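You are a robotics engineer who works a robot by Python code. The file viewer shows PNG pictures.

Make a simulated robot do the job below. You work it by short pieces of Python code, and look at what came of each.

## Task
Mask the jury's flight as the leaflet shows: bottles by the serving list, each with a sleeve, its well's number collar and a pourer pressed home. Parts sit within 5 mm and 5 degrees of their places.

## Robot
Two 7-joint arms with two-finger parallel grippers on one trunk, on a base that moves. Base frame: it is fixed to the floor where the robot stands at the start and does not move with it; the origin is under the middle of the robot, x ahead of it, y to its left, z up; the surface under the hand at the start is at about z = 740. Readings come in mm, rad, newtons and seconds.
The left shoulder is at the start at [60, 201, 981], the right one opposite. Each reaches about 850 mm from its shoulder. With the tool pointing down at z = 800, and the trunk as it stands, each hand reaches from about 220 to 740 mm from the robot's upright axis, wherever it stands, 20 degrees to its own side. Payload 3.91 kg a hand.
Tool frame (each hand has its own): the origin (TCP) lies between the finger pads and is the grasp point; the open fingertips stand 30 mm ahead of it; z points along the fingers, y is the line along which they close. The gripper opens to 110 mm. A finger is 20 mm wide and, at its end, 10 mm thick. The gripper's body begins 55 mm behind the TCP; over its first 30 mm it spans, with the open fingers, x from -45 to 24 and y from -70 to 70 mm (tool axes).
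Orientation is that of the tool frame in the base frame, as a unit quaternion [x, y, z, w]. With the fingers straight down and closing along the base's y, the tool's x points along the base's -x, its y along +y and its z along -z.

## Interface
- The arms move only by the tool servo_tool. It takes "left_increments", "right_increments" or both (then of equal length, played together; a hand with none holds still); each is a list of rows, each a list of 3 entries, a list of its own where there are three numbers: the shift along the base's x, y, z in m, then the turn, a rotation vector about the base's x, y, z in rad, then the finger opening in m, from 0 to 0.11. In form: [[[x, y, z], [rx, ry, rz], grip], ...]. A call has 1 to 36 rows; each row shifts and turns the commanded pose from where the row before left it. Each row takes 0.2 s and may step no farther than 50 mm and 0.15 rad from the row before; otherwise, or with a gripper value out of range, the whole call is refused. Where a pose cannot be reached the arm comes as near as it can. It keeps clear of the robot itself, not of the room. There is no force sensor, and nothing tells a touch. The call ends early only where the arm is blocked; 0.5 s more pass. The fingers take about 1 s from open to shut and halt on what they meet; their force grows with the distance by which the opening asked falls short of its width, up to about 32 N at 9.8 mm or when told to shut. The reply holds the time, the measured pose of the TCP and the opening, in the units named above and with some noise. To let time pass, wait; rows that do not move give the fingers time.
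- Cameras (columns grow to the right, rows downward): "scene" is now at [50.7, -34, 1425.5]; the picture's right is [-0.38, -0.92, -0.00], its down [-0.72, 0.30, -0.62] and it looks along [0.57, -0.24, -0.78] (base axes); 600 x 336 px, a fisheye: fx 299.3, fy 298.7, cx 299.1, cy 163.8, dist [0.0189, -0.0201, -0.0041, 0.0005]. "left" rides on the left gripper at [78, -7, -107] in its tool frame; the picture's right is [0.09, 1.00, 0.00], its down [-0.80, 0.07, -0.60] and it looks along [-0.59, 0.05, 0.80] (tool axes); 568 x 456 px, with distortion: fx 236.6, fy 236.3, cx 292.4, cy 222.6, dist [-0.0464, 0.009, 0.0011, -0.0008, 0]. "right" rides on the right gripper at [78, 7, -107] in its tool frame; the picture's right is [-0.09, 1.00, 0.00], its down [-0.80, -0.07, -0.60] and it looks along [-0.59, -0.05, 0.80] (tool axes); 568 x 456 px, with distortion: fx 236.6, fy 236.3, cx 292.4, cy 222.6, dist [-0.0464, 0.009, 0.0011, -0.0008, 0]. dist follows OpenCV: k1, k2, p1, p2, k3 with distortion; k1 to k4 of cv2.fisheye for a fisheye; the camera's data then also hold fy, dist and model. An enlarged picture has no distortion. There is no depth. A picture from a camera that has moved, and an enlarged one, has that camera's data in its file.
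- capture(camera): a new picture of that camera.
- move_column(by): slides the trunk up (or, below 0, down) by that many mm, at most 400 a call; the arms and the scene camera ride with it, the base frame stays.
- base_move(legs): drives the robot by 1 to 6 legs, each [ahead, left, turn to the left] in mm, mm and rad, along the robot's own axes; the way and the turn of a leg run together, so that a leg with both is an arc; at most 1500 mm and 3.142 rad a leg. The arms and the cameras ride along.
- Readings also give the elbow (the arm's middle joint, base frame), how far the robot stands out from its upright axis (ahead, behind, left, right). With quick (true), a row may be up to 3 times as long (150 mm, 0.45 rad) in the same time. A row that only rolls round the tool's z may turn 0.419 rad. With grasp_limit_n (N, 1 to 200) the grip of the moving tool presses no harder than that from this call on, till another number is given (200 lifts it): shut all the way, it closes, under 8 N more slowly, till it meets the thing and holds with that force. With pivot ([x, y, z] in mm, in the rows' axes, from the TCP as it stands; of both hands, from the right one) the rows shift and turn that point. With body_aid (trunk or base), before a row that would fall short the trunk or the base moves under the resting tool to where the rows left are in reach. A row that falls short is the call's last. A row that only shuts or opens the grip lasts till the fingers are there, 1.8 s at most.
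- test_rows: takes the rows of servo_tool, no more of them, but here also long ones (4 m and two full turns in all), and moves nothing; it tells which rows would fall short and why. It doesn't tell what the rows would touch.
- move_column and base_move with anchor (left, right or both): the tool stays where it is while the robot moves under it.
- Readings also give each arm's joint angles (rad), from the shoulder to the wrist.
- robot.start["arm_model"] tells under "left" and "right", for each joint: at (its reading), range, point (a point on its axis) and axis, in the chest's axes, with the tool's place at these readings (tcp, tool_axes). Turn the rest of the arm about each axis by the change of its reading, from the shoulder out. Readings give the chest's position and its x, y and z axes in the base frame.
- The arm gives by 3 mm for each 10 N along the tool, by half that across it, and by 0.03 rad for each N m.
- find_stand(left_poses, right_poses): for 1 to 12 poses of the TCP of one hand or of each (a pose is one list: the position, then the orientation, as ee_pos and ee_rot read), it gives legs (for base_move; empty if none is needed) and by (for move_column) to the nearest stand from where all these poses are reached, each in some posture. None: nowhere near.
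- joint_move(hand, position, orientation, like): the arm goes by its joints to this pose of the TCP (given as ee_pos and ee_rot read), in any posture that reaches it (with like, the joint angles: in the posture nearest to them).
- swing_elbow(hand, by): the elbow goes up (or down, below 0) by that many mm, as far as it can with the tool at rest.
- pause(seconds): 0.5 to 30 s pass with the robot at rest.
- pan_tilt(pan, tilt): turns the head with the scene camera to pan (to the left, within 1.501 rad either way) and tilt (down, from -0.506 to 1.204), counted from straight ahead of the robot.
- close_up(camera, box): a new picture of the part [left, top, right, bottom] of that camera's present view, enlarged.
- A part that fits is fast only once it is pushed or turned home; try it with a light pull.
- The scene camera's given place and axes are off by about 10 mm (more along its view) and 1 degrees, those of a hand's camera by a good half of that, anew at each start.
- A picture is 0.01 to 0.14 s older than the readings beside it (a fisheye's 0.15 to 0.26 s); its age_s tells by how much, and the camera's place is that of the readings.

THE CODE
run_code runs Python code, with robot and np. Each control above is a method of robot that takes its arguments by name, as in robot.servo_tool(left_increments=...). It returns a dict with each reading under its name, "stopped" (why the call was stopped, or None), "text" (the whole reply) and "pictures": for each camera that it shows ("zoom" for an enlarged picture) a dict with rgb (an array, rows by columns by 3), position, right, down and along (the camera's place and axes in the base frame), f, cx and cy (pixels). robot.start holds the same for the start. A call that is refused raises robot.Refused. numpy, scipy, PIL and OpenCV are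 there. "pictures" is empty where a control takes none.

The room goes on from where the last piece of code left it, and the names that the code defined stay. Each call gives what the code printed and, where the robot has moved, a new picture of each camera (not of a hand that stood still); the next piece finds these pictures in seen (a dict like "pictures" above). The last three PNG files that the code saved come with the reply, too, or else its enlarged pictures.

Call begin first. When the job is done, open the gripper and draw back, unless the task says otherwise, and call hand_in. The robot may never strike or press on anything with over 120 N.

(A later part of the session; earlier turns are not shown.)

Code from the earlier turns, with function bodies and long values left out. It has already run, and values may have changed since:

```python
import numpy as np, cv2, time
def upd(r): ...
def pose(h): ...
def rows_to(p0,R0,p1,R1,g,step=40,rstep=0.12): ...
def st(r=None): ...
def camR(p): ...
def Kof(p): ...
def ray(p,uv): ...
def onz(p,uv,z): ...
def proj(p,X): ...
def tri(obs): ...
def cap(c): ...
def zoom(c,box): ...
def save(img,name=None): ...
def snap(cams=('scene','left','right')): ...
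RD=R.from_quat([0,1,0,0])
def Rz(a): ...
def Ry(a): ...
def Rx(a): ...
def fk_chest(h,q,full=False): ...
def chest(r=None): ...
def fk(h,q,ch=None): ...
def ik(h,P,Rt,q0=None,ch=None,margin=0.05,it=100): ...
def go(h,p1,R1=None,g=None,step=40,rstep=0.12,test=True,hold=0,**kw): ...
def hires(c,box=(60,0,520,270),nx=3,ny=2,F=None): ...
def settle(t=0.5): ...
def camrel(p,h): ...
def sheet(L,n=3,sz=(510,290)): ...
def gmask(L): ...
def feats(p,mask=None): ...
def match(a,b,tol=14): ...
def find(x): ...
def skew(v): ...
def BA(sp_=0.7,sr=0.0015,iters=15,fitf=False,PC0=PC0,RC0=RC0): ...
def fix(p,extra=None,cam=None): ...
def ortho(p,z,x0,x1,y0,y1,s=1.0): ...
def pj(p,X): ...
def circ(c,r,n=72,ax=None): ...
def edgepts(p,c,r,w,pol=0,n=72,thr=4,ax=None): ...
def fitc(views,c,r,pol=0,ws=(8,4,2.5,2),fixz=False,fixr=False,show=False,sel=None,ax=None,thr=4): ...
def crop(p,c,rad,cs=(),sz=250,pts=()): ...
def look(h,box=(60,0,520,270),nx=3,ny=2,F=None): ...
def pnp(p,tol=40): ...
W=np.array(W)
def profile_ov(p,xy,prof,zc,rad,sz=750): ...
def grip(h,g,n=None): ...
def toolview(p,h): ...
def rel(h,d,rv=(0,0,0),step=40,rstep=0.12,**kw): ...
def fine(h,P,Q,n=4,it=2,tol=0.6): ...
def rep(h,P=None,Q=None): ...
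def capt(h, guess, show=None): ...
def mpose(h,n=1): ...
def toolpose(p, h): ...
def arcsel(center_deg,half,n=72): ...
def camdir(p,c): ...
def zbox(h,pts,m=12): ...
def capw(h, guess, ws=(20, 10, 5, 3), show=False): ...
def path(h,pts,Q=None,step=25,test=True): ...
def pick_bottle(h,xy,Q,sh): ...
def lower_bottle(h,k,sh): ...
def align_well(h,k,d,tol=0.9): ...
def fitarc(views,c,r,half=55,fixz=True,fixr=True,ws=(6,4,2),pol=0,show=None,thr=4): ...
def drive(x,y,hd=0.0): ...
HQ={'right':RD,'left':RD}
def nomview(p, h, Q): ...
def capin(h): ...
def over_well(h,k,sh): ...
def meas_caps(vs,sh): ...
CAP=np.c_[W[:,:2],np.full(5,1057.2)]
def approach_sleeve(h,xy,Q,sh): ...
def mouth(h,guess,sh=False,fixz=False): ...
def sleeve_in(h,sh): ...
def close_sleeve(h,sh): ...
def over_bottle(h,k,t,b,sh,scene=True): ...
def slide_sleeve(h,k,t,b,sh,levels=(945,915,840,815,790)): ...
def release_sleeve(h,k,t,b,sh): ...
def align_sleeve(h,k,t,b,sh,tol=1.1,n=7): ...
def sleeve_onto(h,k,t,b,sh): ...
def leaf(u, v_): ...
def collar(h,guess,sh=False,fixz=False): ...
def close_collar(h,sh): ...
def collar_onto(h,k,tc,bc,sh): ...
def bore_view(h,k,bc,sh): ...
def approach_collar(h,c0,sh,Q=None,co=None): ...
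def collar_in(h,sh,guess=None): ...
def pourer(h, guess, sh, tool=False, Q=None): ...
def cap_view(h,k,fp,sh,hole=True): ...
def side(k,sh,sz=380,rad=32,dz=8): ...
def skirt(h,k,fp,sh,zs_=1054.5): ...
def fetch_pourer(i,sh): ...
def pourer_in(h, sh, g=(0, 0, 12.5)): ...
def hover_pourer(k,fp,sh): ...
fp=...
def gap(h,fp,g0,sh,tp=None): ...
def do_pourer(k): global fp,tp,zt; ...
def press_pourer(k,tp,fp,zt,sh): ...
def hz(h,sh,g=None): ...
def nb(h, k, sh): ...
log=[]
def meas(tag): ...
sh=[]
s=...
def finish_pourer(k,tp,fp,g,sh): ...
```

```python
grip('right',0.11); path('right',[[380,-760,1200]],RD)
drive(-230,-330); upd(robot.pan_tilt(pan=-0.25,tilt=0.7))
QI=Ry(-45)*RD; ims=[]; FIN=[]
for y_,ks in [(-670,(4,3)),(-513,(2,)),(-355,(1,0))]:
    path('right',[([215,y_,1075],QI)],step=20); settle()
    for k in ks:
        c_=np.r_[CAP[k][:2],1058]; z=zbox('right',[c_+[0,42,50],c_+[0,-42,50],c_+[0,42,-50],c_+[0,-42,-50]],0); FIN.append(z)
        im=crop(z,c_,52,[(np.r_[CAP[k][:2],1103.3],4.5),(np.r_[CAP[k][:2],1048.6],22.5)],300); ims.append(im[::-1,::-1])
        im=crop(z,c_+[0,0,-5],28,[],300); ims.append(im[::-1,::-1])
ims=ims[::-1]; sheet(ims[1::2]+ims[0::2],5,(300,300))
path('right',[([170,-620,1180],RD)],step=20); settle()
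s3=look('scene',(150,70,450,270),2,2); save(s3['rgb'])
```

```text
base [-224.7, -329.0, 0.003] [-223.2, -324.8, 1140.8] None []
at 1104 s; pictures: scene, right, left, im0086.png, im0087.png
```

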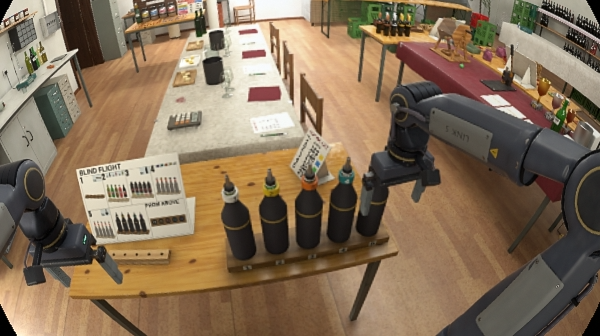

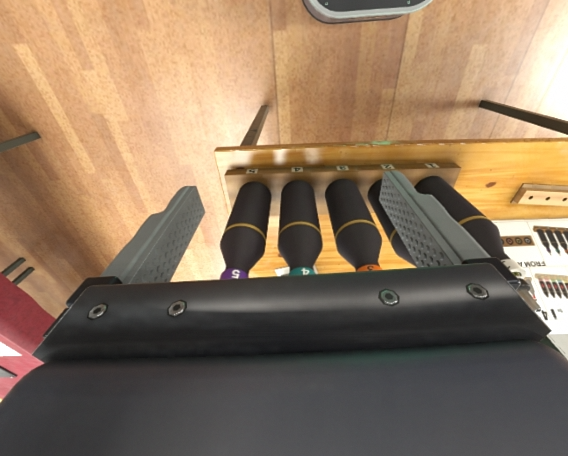

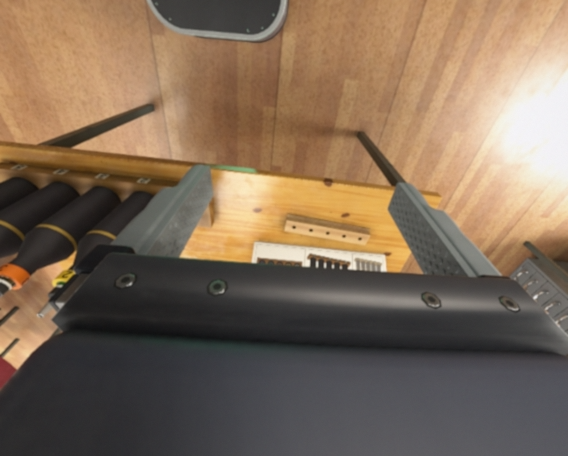

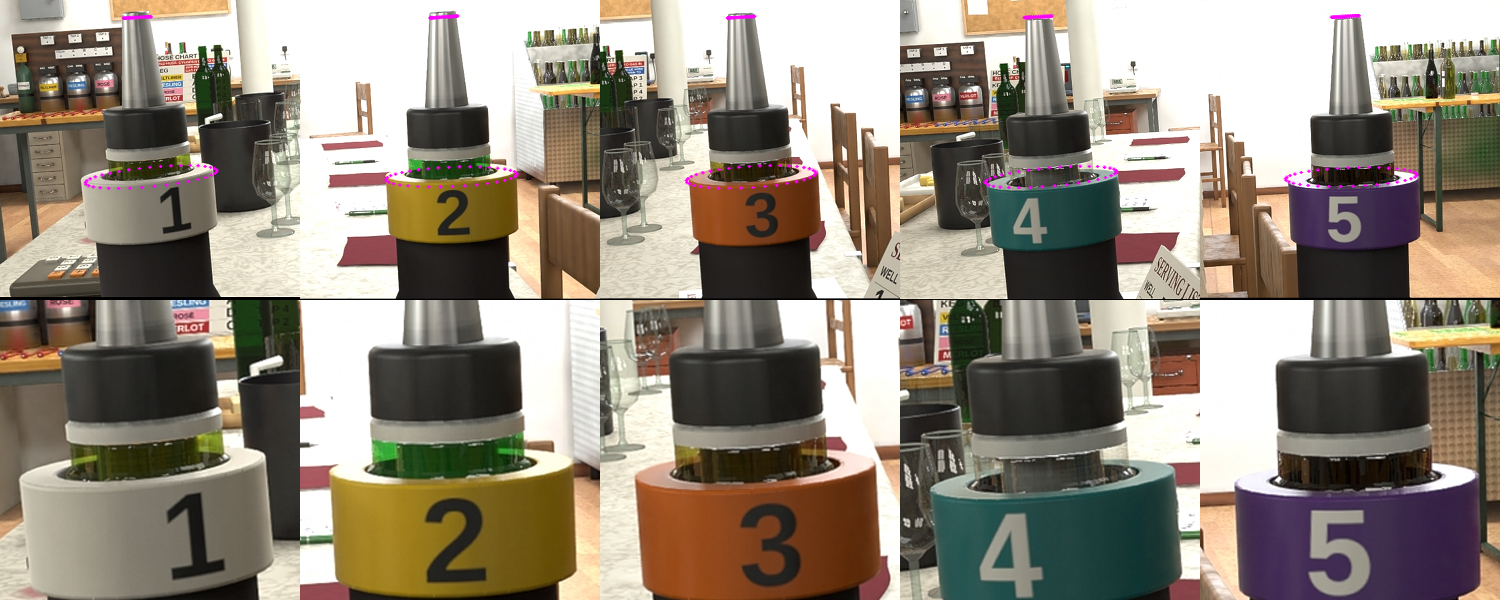

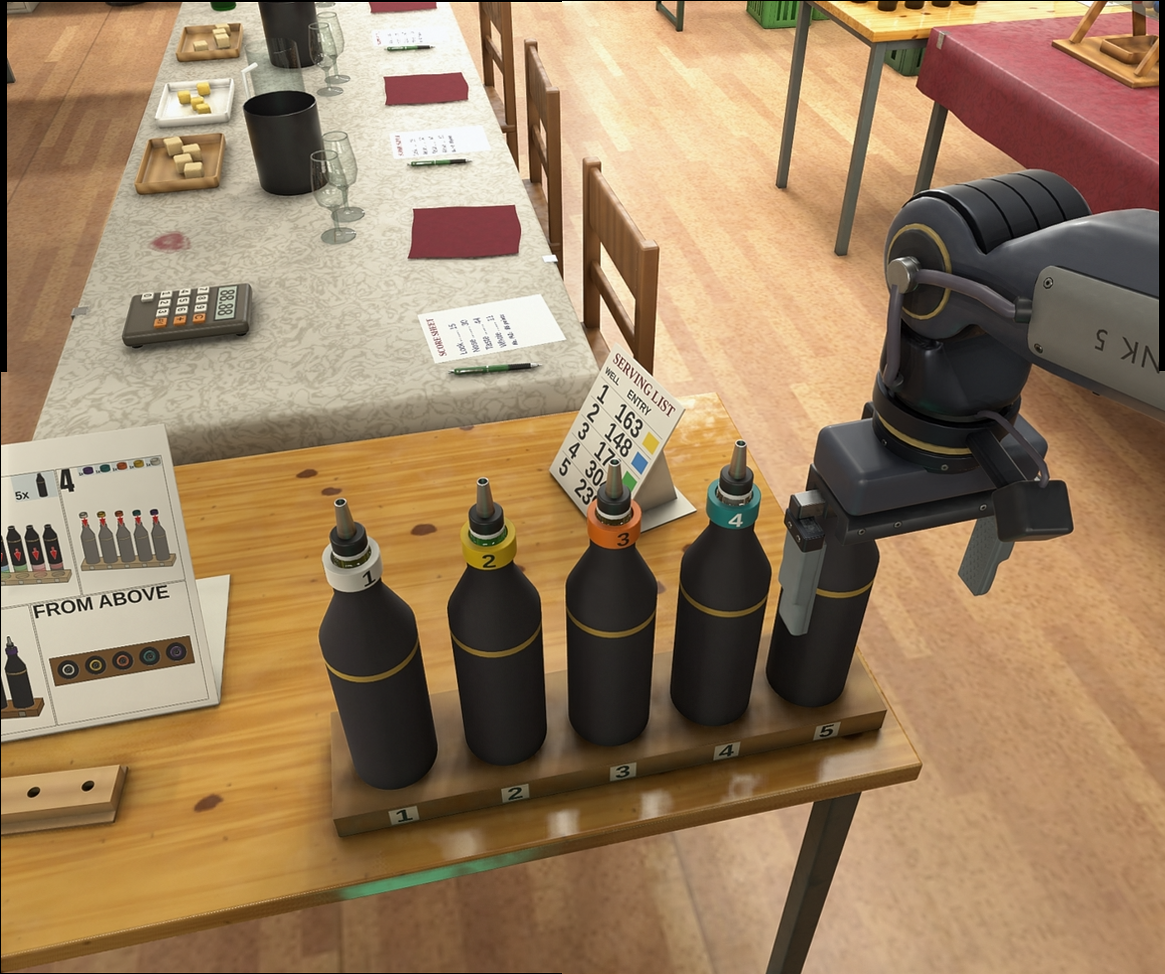

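```python
path('right',[([110,-760,1180],RD)],step=20); settle(2); st()
s4=look('scene',(60,110,420,300),3,2); im=s4['rgb'].copy()
for P_ in [[677,-129,1005],[526.1,-121.8,743.9],[719,-128.6,741],[343.1,-236.3,774],[322.1,-785.6,774],[652.2,-584.9,742],[678.9,-712.3,742],[672.8,-682.6,920.6],[423.5,-30.4,762],[453.6,218.6,762]]+[[*W[k][:2],1103.3] for k in range(5)]:
    q=pj(s4,P_)[0]; cv2.drawMarker(im,(int(round(q[0])),int(round(q[1]))),(255,0,255),cv2.MARKER_CROSS,14,1)
save(im)
```

```text
left [105.2, -30.9, 1198.0] z [-0. -0. -1.] y [-0.  1. -0.] w 109.5 q [0.251, -0.117, 0.234, 1.868, -0.326, 1.391, 0.04] el [-202.6, -19.0, 1457.5]
right [110.7, -760.6, 1179.8] z [ 0.  0. -1.] y [0. 1. 0.] w 109.9 q [1.735, 0.607, 1.915, 1.676, 2.222, -1.731, -3.009] el [-196.7, -802.0, 1334.7]
base [-224.7, -329.0, 0.002] chest [-223.1, -325.4, 1139.4] t 1109.1 stopped None
at 1109 s; pictures: scene, right, im0088.png
```

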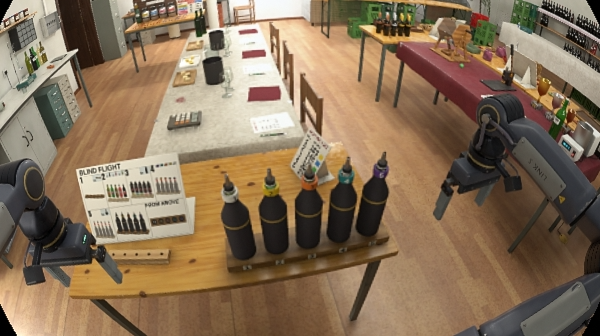

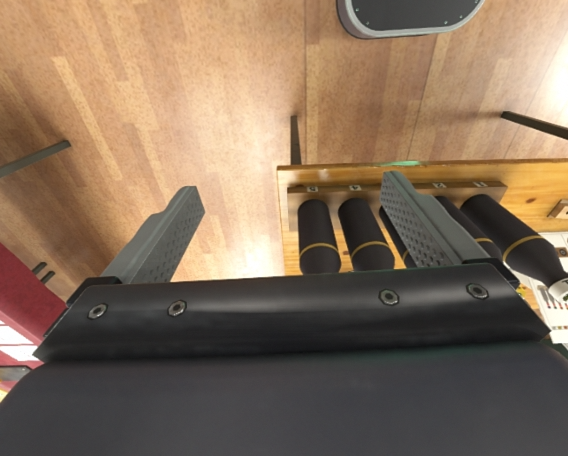

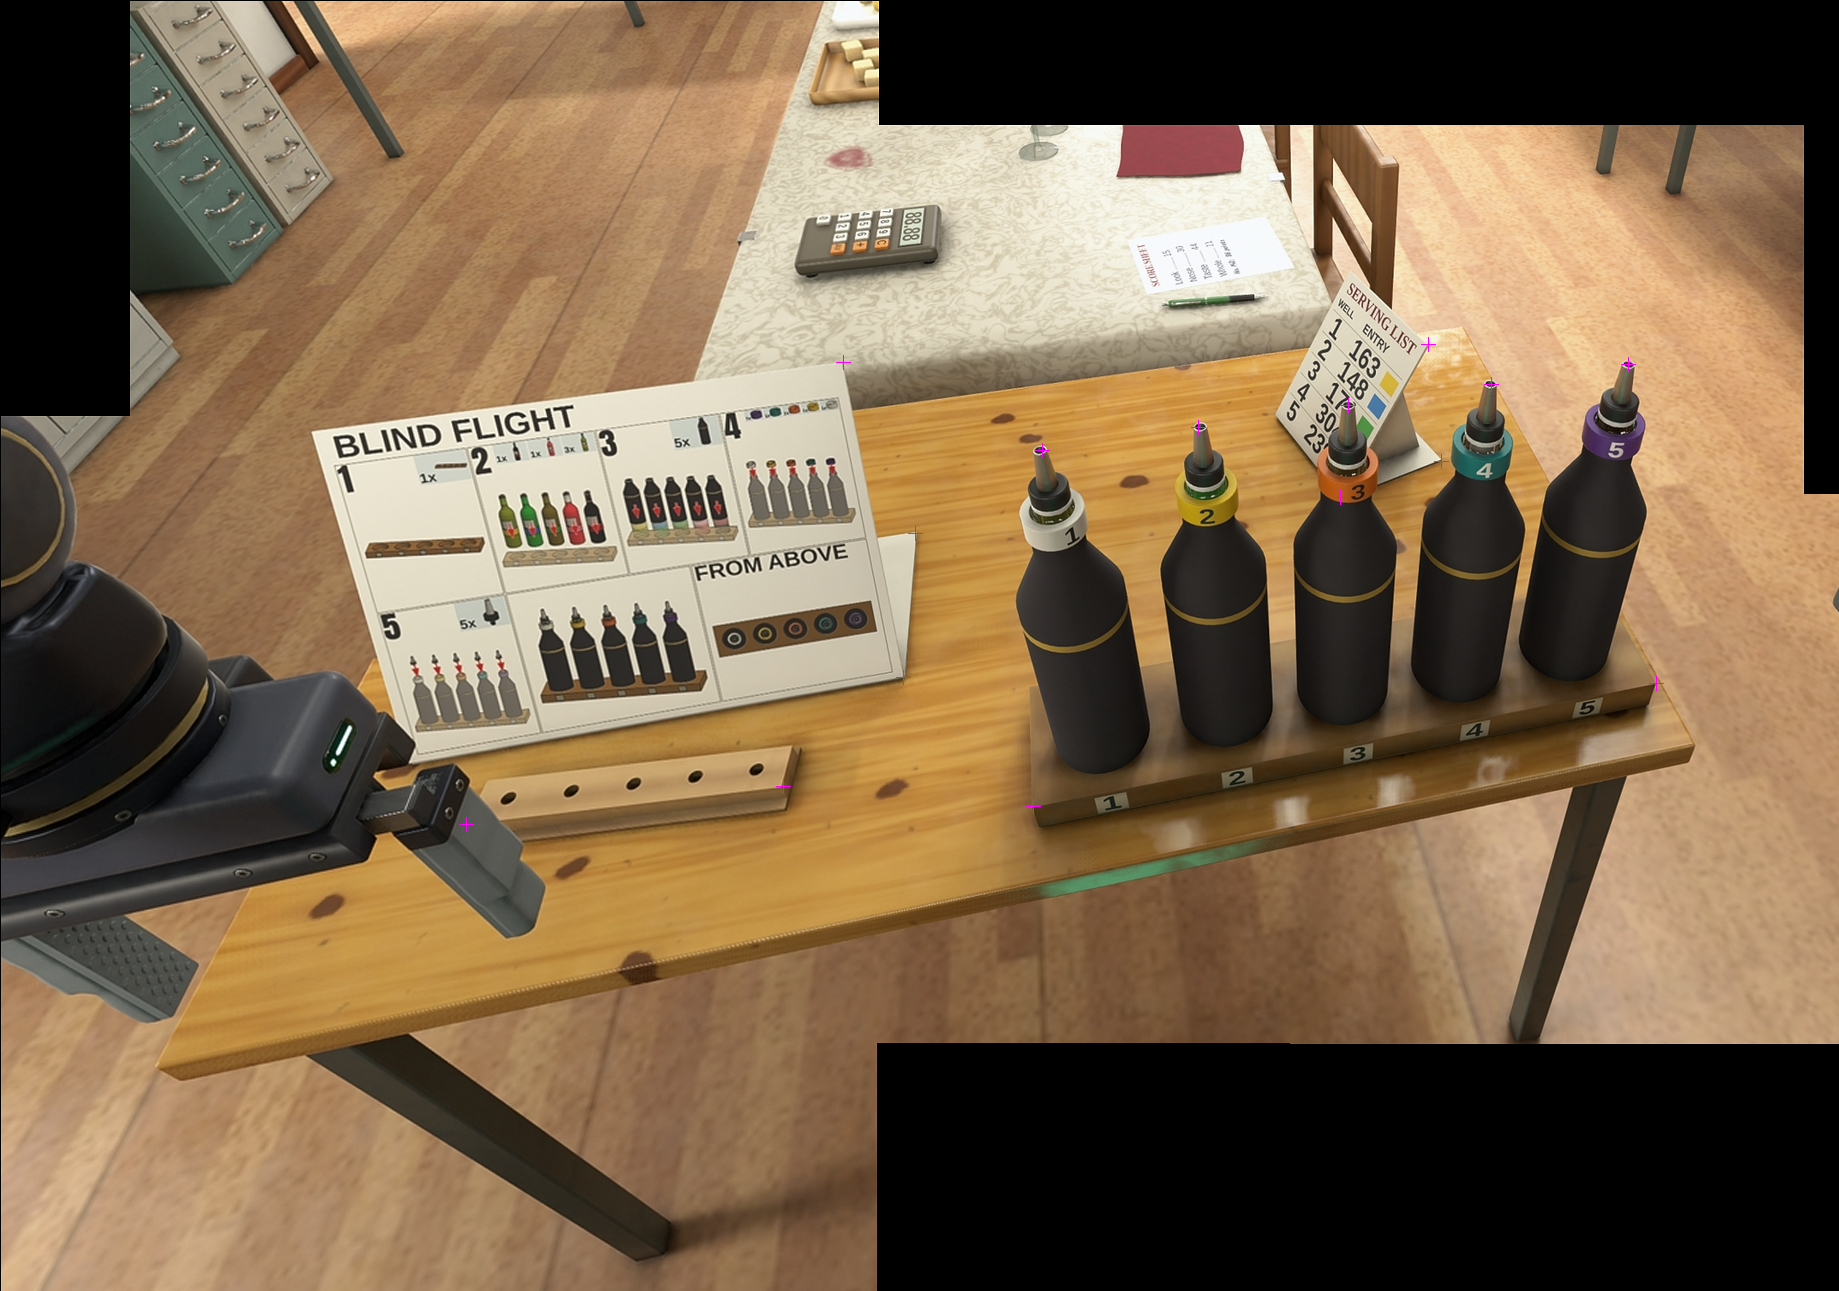

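Request:
hand_in()

```text
Handed in.
```

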